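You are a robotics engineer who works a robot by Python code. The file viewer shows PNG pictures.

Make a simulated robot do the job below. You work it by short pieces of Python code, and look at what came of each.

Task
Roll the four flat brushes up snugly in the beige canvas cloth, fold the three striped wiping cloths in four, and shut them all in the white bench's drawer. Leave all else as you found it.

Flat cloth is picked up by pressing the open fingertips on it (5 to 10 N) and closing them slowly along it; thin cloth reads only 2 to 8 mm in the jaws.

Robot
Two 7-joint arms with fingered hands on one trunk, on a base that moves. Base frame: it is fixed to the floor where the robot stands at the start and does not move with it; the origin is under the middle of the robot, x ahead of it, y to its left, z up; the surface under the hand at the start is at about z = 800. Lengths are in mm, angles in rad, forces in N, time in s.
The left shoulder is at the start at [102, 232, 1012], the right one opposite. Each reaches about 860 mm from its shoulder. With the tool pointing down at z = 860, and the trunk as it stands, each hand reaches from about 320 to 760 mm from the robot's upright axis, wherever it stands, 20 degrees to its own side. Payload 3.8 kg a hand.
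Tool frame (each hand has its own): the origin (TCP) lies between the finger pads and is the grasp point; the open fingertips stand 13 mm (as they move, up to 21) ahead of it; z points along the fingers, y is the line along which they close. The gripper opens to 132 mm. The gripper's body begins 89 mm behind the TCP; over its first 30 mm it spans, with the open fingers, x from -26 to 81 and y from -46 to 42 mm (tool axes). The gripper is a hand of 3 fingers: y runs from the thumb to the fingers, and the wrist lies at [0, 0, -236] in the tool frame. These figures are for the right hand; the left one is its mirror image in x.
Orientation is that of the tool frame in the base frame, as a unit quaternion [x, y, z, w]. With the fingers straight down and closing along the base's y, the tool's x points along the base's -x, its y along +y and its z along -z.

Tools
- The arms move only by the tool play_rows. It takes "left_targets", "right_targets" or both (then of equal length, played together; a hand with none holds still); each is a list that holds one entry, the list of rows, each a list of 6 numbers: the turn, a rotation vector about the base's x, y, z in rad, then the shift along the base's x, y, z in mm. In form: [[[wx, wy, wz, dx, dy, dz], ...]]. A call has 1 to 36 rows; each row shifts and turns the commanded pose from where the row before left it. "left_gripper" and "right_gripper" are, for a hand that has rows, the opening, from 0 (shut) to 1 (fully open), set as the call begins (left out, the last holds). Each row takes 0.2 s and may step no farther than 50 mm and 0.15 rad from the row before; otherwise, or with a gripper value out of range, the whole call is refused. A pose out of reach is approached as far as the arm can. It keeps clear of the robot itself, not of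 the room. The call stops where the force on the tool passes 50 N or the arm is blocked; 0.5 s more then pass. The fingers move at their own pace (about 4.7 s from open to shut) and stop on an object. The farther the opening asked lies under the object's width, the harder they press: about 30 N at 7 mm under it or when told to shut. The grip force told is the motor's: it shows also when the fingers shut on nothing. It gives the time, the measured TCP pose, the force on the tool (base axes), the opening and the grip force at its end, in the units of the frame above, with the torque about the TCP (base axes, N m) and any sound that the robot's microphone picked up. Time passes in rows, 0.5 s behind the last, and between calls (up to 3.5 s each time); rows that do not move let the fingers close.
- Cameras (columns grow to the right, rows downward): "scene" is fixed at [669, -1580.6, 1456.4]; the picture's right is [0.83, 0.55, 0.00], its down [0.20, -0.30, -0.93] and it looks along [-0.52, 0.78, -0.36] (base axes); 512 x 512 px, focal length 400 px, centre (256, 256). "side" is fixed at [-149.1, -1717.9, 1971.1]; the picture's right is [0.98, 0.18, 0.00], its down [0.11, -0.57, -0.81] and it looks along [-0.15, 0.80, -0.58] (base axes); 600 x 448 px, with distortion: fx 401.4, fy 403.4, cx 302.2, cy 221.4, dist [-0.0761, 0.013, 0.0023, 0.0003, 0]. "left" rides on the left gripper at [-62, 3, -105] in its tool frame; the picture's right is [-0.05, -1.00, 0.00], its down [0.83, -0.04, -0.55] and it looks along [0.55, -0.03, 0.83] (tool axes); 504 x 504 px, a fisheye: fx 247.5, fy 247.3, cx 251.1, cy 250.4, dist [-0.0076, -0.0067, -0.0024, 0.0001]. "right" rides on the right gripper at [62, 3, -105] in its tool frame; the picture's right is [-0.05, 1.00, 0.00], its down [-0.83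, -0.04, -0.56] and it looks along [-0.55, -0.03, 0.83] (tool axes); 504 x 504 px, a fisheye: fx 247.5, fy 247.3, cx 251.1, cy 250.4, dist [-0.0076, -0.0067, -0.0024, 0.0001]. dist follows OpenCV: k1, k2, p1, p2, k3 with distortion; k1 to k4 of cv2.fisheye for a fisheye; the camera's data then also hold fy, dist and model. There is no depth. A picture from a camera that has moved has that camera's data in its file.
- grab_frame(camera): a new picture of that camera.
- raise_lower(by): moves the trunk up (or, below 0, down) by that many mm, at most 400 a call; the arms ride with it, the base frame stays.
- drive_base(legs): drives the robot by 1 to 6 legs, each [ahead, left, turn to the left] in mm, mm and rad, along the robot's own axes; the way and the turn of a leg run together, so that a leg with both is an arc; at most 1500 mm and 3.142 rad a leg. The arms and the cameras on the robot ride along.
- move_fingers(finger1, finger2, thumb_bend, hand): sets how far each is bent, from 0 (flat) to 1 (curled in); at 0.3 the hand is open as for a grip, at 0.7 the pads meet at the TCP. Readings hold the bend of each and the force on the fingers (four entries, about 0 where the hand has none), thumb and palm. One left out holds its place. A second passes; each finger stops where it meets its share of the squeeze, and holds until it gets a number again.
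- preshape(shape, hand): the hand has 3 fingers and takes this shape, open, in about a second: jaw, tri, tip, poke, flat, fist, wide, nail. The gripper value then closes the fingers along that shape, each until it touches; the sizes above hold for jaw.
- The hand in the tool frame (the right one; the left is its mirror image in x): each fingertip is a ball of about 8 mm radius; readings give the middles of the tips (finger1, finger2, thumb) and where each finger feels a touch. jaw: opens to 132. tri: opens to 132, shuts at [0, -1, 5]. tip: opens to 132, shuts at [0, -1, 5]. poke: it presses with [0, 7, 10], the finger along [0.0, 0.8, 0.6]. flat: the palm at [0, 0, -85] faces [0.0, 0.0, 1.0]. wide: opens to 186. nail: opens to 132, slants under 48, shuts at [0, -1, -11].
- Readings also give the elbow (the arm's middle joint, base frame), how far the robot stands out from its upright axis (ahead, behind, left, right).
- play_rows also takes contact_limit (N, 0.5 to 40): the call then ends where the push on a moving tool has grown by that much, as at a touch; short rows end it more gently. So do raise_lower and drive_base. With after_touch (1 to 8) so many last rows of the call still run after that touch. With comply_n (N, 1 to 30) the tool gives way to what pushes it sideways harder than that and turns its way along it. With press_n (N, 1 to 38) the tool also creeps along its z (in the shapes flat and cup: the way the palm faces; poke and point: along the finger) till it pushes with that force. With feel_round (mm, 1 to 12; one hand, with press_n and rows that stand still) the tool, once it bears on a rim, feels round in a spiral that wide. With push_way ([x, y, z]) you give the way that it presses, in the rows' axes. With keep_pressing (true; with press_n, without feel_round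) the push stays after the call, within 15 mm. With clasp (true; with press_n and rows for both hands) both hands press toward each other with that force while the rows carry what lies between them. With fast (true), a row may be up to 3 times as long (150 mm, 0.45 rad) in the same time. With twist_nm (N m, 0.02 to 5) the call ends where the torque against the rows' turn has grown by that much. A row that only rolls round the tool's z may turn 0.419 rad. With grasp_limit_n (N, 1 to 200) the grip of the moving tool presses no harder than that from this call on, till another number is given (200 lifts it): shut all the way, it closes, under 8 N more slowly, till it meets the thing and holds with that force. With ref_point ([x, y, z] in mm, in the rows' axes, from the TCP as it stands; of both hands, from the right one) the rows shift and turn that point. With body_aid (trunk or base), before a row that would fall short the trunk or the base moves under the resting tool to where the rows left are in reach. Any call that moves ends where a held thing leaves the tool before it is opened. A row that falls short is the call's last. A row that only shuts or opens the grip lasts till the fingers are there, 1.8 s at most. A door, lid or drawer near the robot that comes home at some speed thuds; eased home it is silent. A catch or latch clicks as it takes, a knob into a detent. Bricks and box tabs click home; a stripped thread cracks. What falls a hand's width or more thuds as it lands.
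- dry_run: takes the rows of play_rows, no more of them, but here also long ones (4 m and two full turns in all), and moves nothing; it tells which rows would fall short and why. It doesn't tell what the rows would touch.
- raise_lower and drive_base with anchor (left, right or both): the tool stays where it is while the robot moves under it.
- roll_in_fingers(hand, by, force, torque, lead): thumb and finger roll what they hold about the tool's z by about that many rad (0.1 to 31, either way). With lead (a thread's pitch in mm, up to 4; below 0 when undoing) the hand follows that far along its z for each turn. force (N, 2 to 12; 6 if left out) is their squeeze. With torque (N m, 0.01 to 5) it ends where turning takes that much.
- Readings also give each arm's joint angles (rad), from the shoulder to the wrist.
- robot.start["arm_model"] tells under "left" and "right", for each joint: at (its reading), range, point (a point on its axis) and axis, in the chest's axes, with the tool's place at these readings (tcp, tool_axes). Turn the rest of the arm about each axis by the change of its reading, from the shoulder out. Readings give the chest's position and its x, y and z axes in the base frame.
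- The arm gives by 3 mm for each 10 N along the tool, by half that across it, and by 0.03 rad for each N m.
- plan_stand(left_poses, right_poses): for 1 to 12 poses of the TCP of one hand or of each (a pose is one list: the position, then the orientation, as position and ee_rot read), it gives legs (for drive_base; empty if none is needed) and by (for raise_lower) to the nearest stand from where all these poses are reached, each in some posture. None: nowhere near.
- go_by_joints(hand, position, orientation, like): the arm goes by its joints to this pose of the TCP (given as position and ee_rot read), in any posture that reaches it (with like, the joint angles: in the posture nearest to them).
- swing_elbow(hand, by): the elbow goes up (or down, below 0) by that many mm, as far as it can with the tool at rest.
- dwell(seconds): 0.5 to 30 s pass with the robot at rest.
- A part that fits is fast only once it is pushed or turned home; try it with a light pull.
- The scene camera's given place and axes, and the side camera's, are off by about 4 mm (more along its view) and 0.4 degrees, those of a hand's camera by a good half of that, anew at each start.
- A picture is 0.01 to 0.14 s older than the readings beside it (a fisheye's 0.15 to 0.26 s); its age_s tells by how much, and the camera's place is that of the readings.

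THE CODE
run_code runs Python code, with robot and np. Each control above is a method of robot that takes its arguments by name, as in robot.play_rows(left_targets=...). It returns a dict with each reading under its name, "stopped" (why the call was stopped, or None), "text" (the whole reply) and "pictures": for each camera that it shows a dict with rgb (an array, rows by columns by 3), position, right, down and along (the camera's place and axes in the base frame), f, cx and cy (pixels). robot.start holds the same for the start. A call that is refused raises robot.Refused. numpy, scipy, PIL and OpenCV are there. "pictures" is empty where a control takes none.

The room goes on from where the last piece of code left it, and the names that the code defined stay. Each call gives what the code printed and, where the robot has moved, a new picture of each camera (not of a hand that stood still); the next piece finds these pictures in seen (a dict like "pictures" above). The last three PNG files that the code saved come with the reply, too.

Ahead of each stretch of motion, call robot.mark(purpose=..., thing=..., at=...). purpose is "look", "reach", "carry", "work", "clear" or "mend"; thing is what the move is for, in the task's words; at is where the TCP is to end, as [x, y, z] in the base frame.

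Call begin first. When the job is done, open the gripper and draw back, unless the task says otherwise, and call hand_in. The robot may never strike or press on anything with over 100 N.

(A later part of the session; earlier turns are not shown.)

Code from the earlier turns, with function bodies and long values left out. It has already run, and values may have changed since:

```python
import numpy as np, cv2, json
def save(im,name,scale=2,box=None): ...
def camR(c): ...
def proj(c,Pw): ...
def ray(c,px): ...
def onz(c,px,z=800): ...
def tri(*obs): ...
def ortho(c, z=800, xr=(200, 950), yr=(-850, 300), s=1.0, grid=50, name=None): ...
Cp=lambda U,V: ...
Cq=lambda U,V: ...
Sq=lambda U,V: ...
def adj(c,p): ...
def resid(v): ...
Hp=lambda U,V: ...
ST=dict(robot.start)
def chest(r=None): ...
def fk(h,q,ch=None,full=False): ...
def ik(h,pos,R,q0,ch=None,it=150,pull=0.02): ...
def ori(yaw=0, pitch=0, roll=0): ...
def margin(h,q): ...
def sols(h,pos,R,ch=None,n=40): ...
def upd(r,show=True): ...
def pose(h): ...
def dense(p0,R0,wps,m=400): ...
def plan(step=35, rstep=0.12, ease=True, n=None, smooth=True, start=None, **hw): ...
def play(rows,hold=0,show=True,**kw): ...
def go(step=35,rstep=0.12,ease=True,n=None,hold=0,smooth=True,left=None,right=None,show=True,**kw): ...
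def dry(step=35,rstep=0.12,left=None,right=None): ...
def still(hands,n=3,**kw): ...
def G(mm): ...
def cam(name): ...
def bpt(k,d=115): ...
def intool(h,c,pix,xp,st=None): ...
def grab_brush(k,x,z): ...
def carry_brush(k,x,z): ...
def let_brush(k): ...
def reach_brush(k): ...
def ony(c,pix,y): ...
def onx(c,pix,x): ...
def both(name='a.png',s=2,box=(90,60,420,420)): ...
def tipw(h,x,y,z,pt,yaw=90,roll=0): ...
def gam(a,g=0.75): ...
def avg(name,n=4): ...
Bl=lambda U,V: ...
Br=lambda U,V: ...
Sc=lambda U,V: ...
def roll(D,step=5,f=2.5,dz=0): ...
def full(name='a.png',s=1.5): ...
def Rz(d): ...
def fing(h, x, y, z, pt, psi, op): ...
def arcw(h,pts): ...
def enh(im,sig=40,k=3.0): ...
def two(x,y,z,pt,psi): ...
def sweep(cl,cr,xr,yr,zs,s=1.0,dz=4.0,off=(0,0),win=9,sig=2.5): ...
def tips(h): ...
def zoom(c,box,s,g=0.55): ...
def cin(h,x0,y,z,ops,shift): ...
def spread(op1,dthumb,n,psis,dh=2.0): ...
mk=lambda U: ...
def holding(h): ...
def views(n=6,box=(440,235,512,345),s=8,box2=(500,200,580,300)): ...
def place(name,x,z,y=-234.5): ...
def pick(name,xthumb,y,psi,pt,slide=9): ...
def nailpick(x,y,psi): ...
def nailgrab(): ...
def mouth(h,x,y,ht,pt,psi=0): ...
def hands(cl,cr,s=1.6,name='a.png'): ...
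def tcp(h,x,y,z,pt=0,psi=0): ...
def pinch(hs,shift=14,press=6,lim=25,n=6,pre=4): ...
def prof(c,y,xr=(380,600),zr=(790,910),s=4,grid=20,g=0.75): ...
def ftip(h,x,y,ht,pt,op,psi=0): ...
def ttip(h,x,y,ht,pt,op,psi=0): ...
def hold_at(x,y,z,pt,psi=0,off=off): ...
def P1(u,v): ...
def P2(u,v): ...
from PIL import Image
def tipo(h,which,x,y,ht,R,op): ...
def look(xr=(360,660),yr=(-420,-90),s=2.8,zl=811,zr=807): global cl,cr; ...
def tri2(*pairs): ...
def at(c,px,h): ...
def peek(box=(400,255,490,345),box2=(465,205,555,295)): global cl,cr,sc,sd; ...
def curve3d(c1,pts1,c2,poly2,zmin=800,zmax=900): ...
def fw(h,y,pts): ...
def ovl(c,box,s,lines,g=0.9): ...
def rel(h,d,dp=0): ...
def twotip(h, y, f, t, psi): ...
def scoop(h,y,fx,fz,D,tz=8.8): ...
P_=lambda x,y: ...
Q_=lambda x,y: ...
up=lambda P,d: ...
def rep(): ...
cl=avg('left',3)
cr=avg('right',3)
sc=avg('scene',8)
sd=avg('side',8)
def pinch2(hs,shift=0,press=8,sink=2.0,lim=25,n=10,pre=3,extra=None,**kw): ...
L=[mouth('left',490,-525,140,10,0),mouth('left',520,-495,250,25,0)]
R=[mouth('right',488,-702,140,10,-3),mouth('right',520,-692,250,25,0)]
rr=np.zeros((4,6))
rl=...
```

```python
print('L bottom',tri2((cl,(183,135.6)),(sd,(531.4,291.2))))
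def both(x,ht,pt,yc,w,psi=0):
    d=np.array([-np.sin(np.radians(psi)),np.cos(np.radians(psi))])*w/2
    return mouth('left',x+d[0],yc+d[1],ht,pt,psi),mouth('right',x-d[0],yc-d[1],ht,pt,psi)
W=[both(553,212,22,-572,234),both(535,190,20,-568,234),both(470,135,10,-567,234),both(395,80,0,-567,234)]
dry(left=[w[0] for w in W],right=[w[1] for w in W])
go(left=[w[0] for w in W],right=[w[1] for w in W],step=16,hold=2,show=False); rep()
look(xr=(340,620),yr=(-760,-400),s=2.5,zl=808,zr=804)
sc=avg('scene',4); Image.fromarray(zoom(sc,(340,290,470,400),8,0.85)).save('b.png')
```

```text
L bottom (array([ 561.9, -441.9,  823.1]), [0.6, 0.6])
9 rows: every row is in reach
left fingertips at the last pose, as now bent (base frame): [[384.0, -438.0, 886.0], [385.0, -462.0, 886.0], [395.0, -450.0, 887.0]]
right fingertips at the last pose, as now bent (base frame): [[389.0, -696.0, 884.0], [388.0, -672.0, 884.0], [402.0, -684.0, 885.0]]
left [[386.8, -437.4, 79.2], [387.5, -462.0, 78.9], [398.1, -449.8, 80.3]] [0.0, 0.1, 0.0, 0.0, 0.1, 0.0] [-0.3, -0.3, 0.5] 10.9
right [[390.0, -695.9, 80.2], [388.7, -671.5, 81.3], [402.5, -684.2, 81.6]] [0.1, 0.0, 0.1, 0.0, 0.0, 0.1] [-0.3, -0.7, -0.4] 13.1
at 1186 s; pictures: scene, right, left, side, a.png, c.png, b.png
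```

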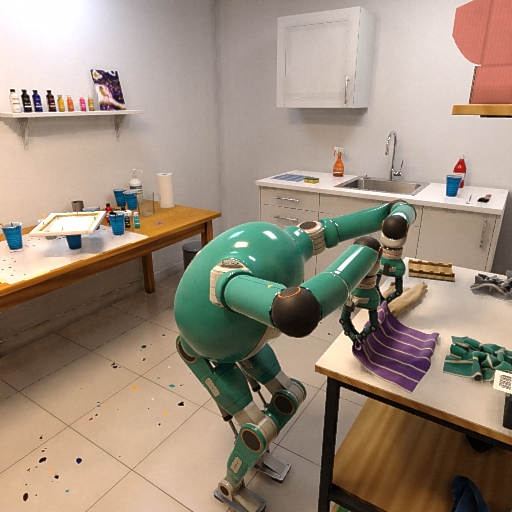

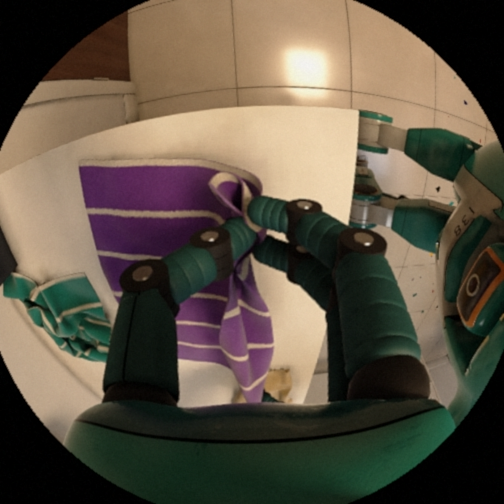

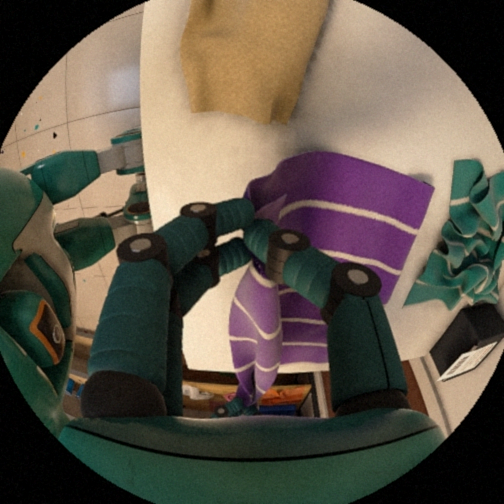

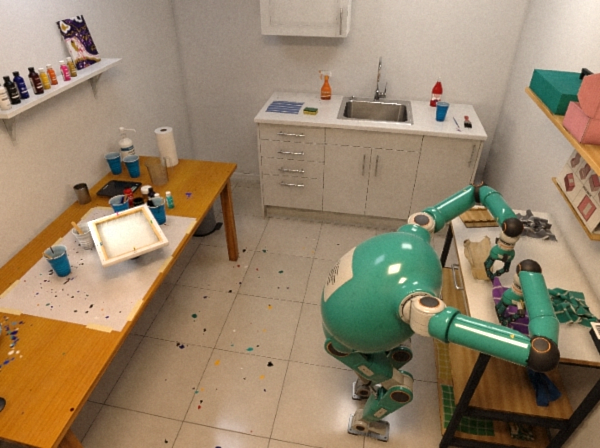

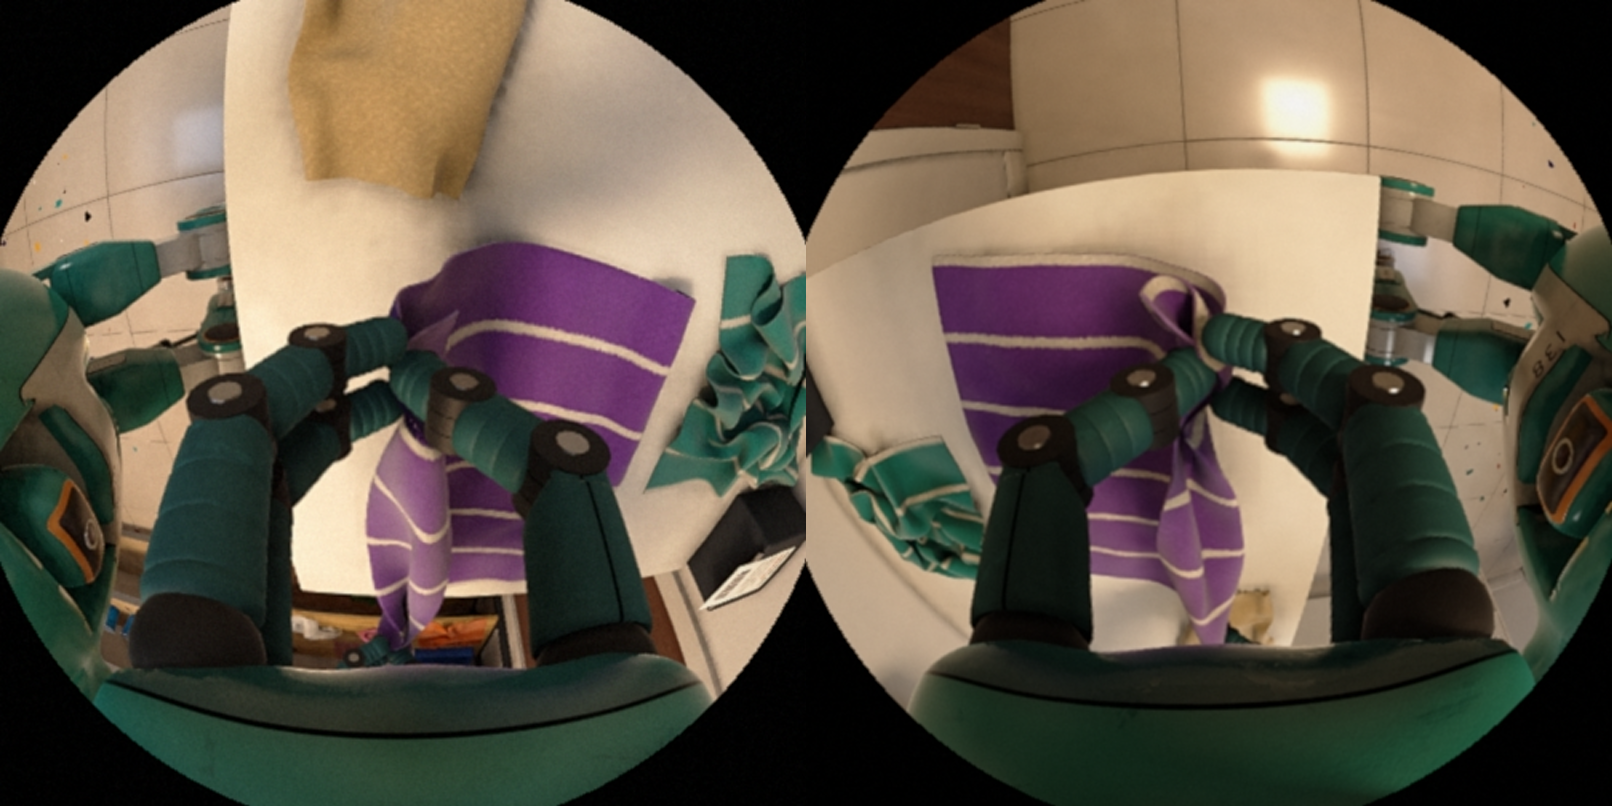

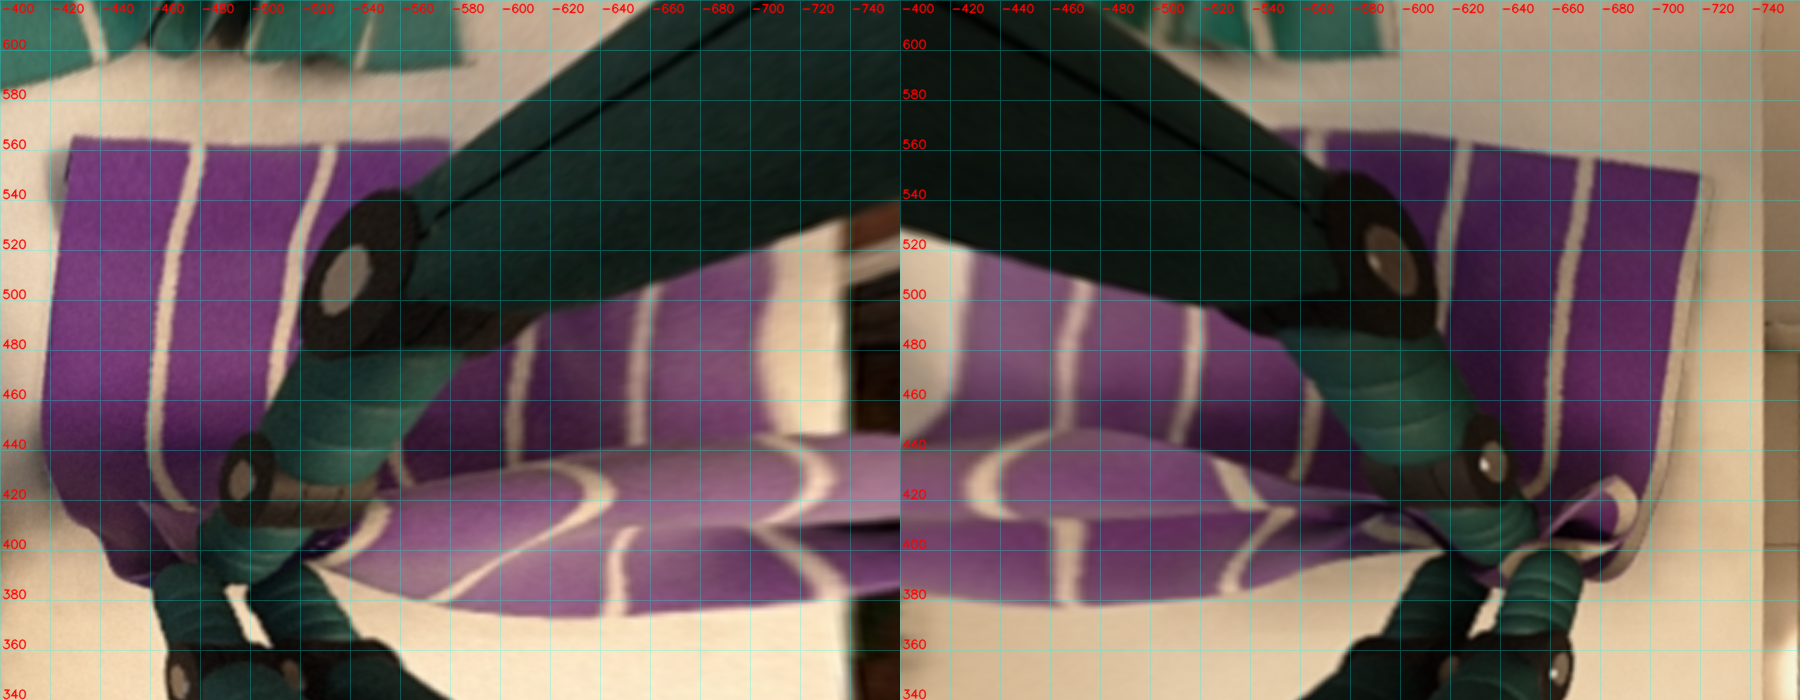

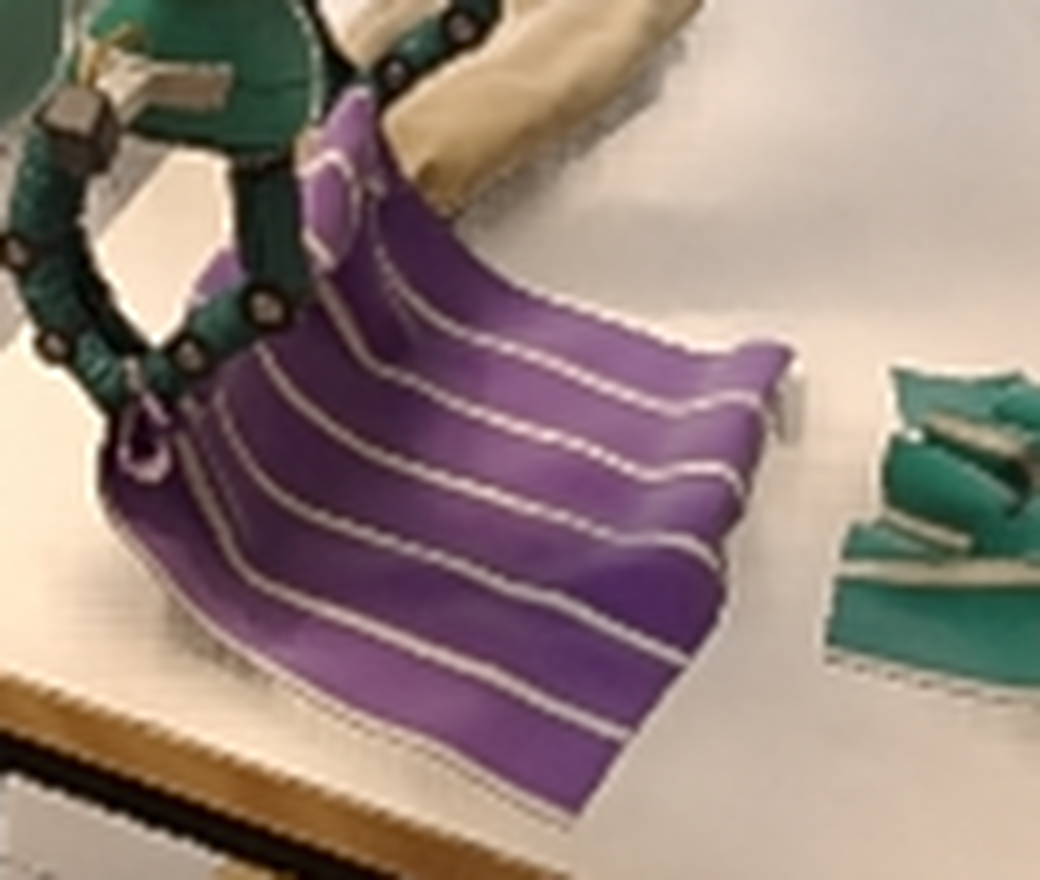

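```python
go(left=[mouth('left',345,-452,88,0,0)],right=[mouth('right',365,-684,72,0,0)],n=6,hold=2,show=False); rep()
look(xr=(320,620),yr=(-760,-400),s=2.5,zl=808,zr=804)
sc=avg('scene',4); Image.fromarray(zoom(sc,(330,290,460,400),8,0.85)).save('b.png')
```

```text
left [[337.8, -440.4, 88.0], [338.4, -465.0, 87.8], [349.0, -452.8, 89.2]] [0.1, 0.1, 0.0, 0.0, 0.1, 0.1] [-0.6, -0.4, 0.5] 10.9
right [[358.6, -696.0, 72.3], [357.3, -671.6, 73.2], [371.1, -684.3, 73.6]] [0.1, 0.1, 0.0, 0.0, 0.0, 0.1] [-0.2, -1.2, -0.6] 13.1
at 1188 s; pictures: scene, right, left, side, a.png, c.png, b.png
```

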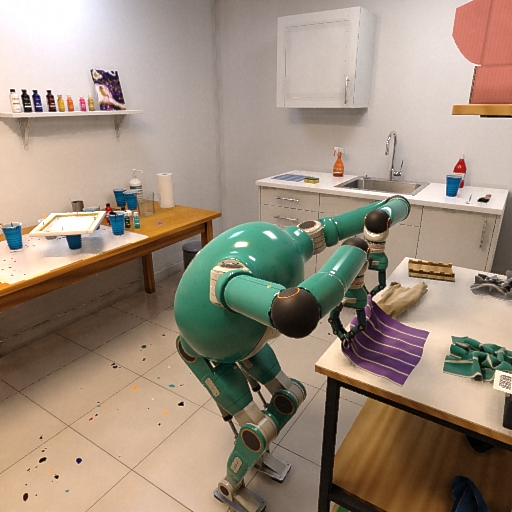

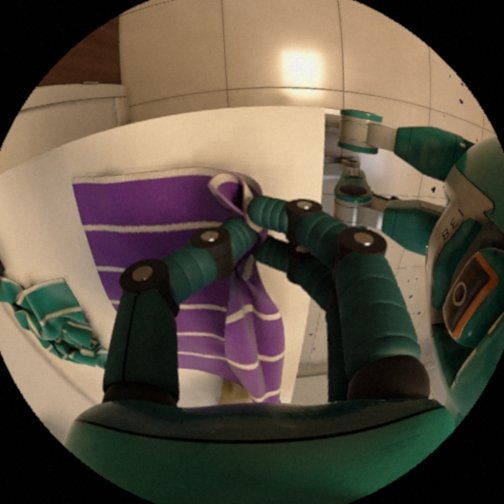

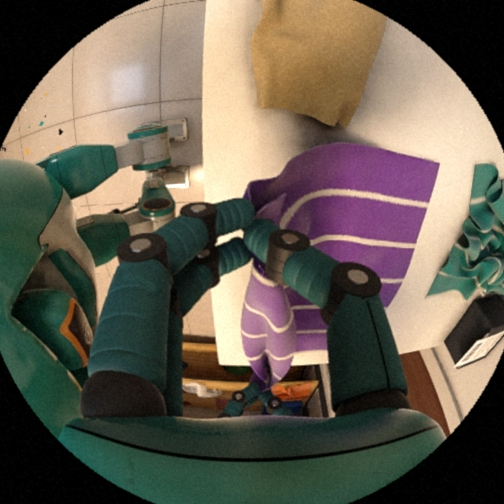

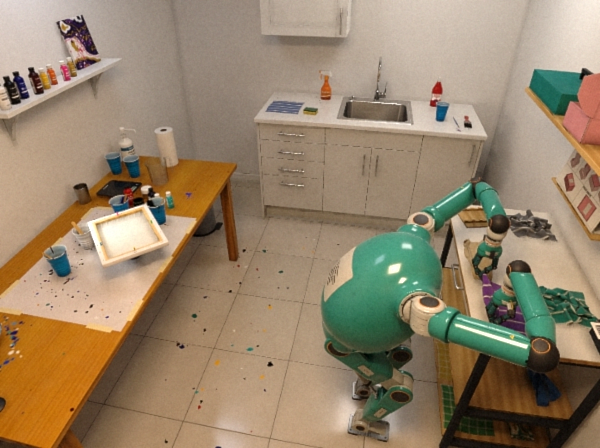

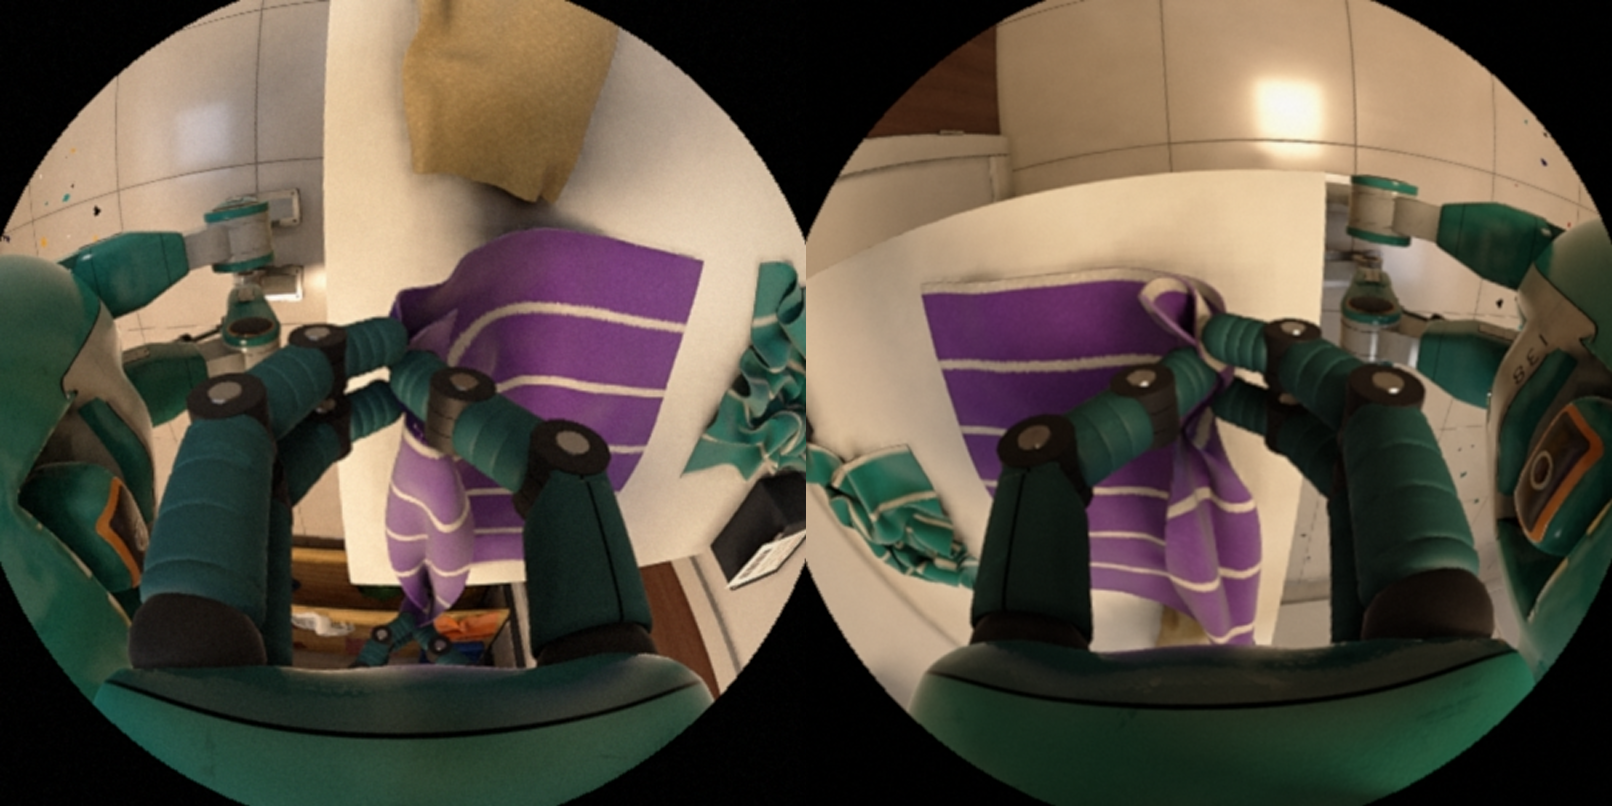

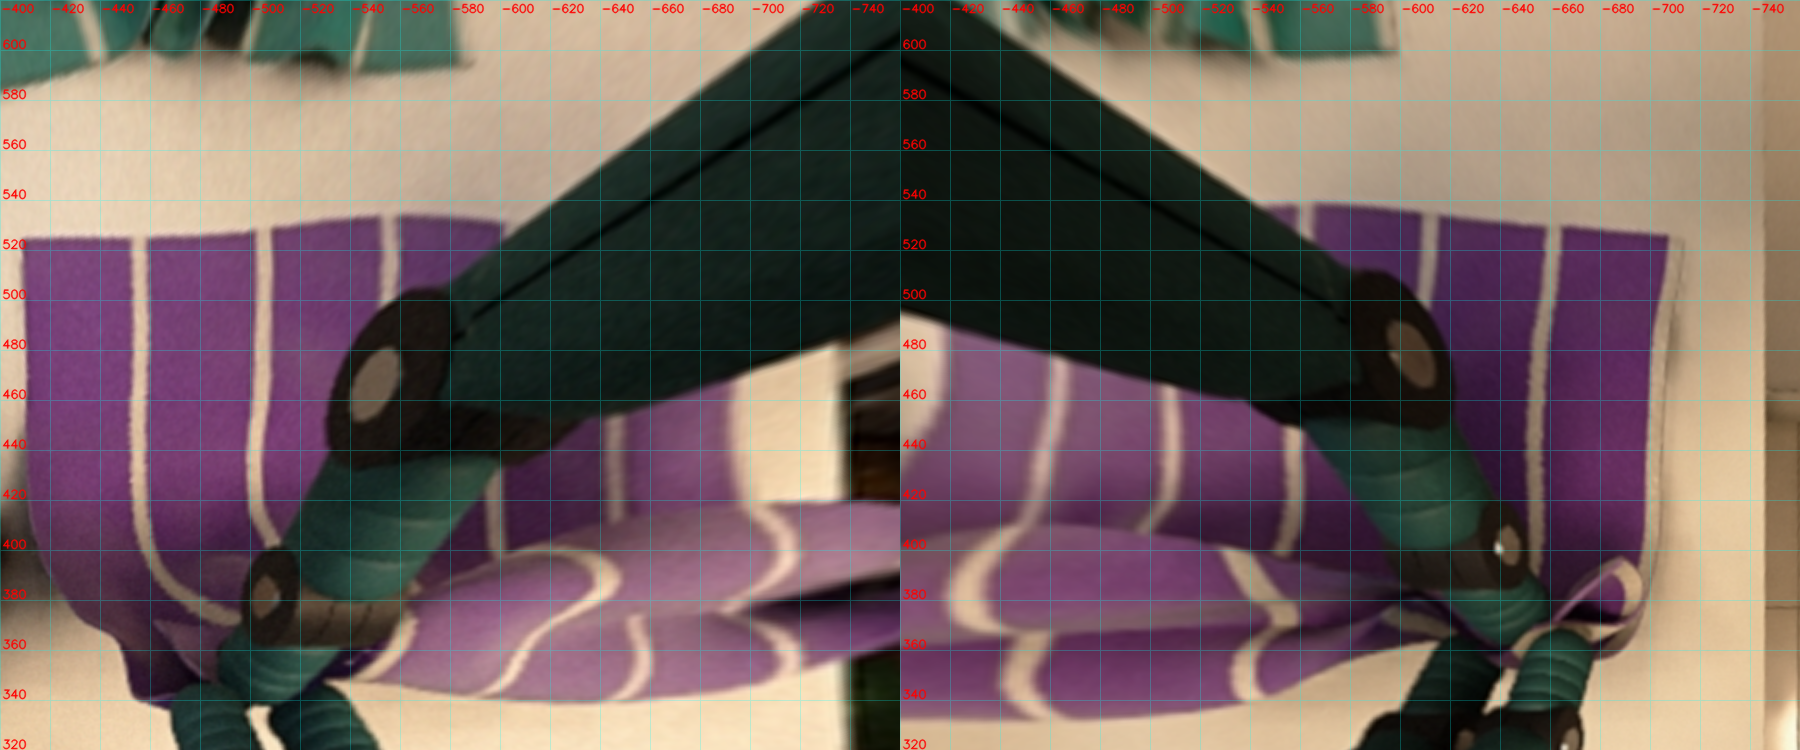

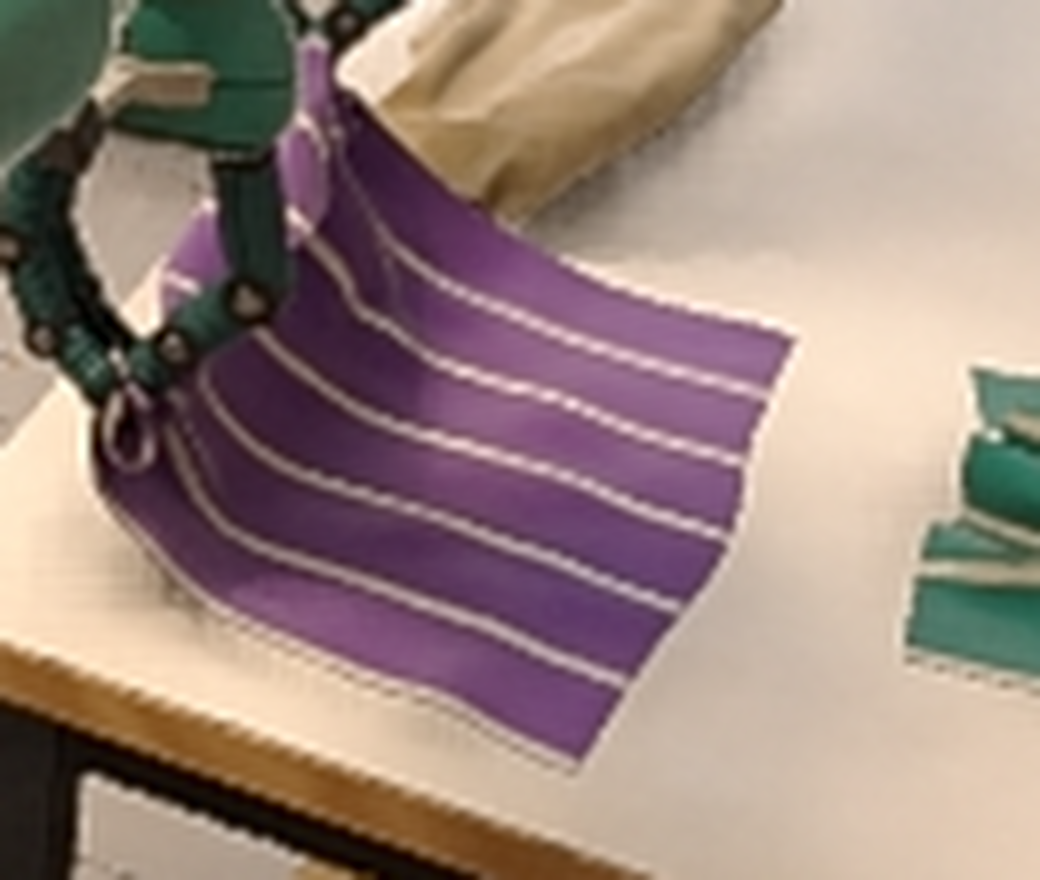

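```python
L=[mouth('left',385,-448,84,0,0),mouth('left',430,-445,58,0,0),mouth('left',455,-444,18,0,0)]
R=[mouth('right',388,-681,62,0,0),mouth('right',418,-678,44,0,0),mouth('right',433,-677,18,0,0)]
go(left=L,right=R,n=12,hold=1,show=False); rep()
look(xr=(320,600),yr=(-760,-400),s=2.5,zl=810,zr=806)
sc=avg('scene',4); Image.fromarray(zoom(sc,(330,290,460,400),8,0.85)).save('b.png')
```

```text
left [[447.0, -430.3, 18.3], [447.5, -454.9, 18.2], [458.1, -442.7, 19.6]] [0.1, 0.0, 0.0, 0.0, 0.1, 0.1] [-0.3, 0.1, 2.5] 10.9
right [[427.4, -688.5, 19.5], [426.0, -664.1, 20.2], [439.8, -676.8, 20.7]] [0.0, 0.0, 0.0, 0.0, 0.0, 0.1] [-0.2, -0.5, 1.9] 13.1
at 1191 s; pictures: scene, right, left, side, a.png, c.png, b.png
```

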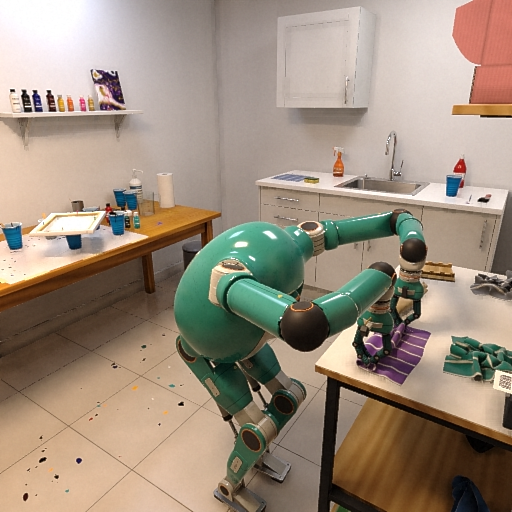

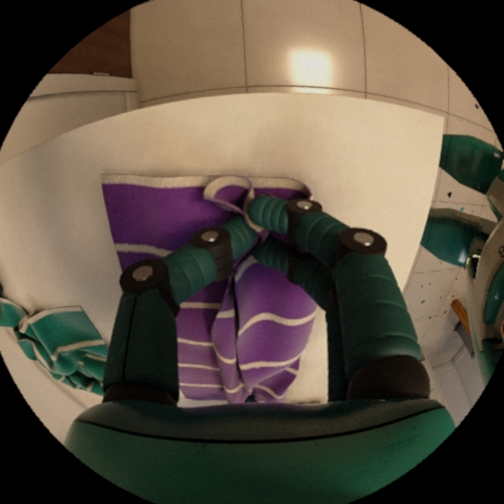

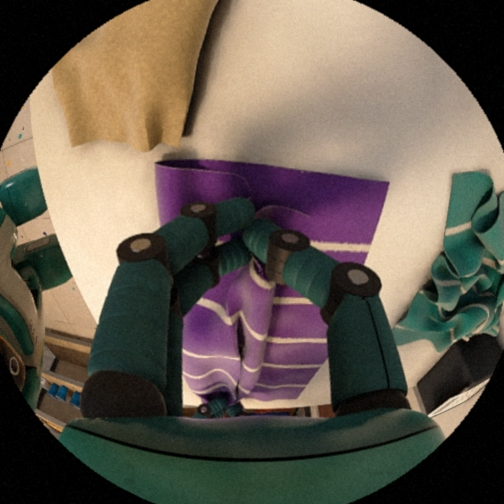

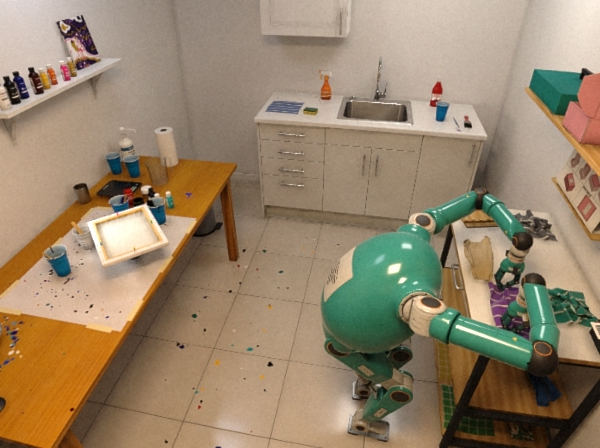

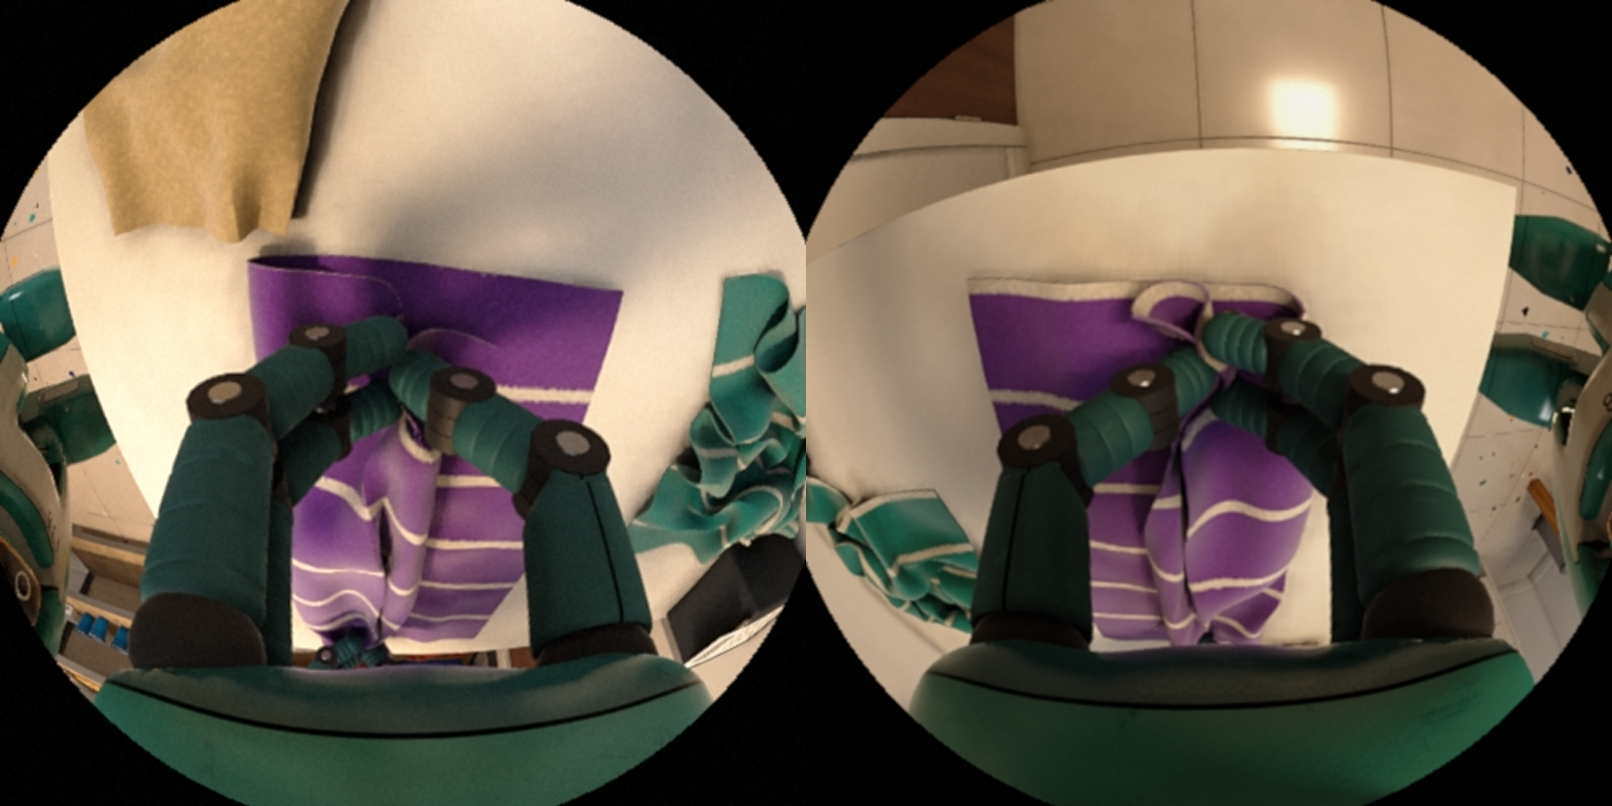

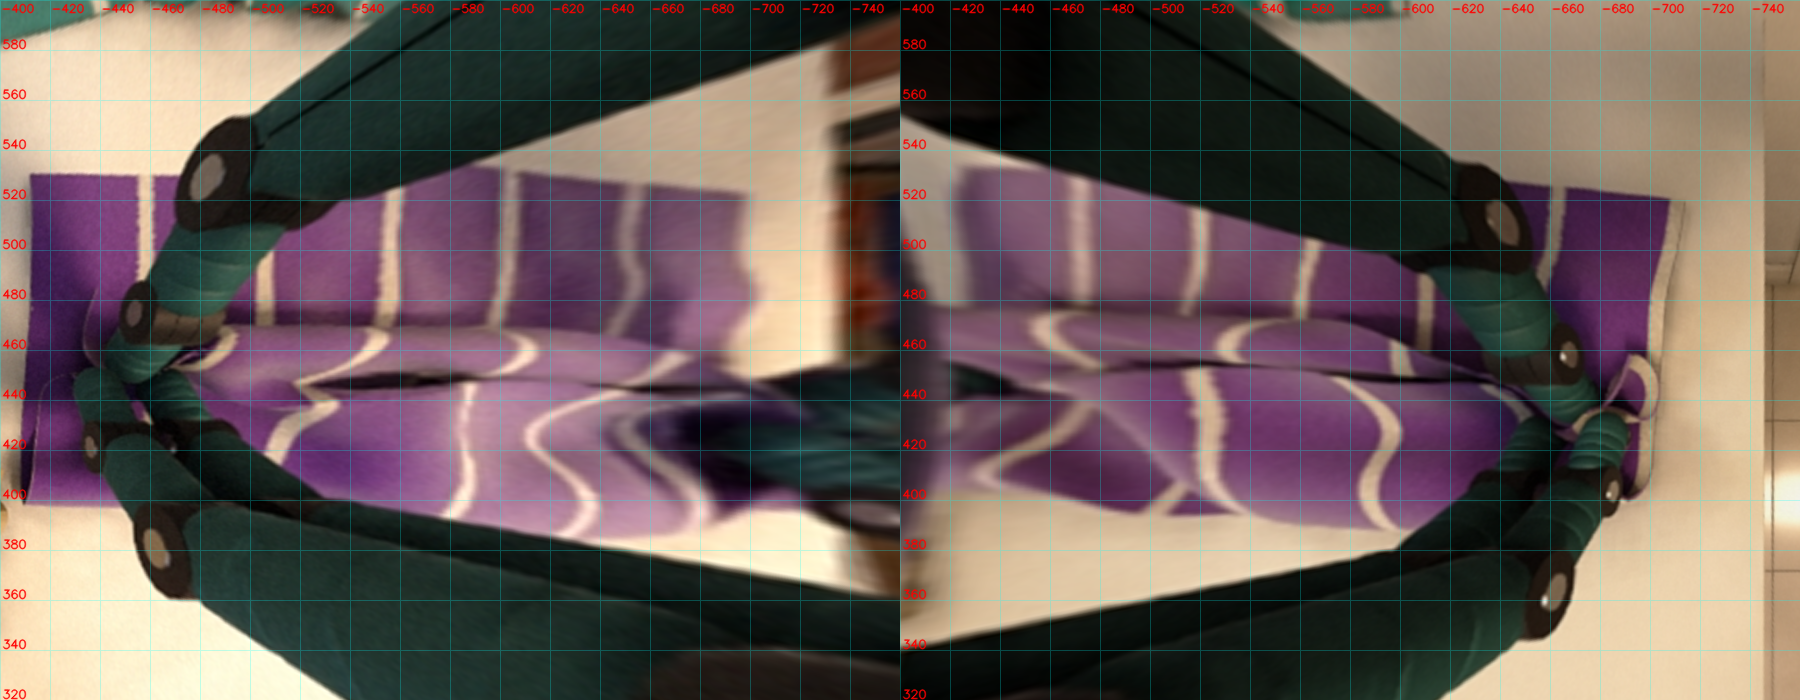

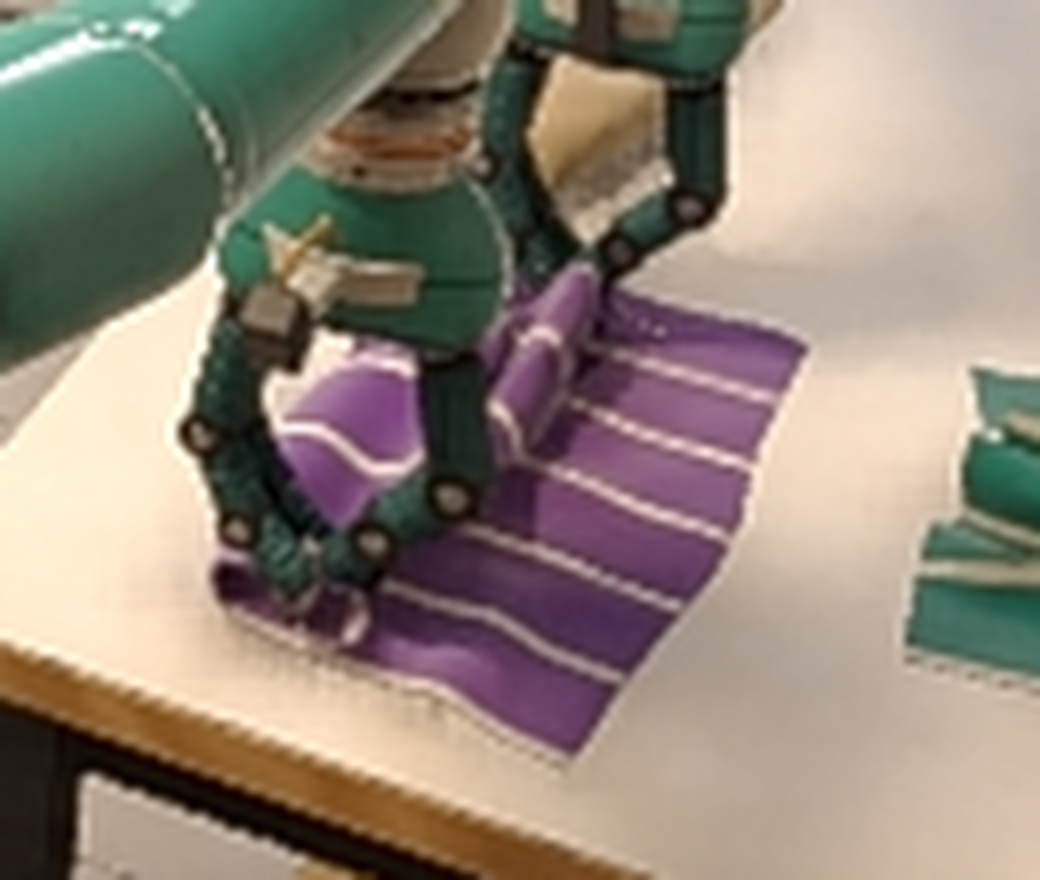

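```python
L=[mouth('left',440,-441,36,0,0),mouth('left',415,-440,36,0,0),mouth('left',424,-440,18,0,0)]
R=[mouth('right',418,-675,34,0,0),mouth('right',392,-674,34,0,0),mouth('right',400,-674,19,0,0)]
go(left=L,right=R,n=10,hold=1,show=False); rep()
look(xr=(320,600),yr=(-760,-400),s=2.5,zl=810,zr=806)
sc=avg('scene',4); Image.fromarray(zoom(sc,(330,290,460,400),8,0.85)).save('b.png')
```

```text
left [[416.2, -428.9, 17.6], [416.8, -453.5, 17.2], [427.4, -441.3, 18.7]] [0.0, 0.0, 0.0, 0.1, 0.1, 0.0] [-0.1, -0.8, 2.0] 10.9
right [[394.6, -686.3, 18.9], [393.3, -661.9, 19.8], [407.1, -674.6, 20.2]] [0.1, 0.0, 0.1, 0.1, 0.0, 0.1] [-0.6, -0.7, 1.3] 13.1
at 1193 s; pictures: scene, right, left, side, a.png, c.png, b.png
```

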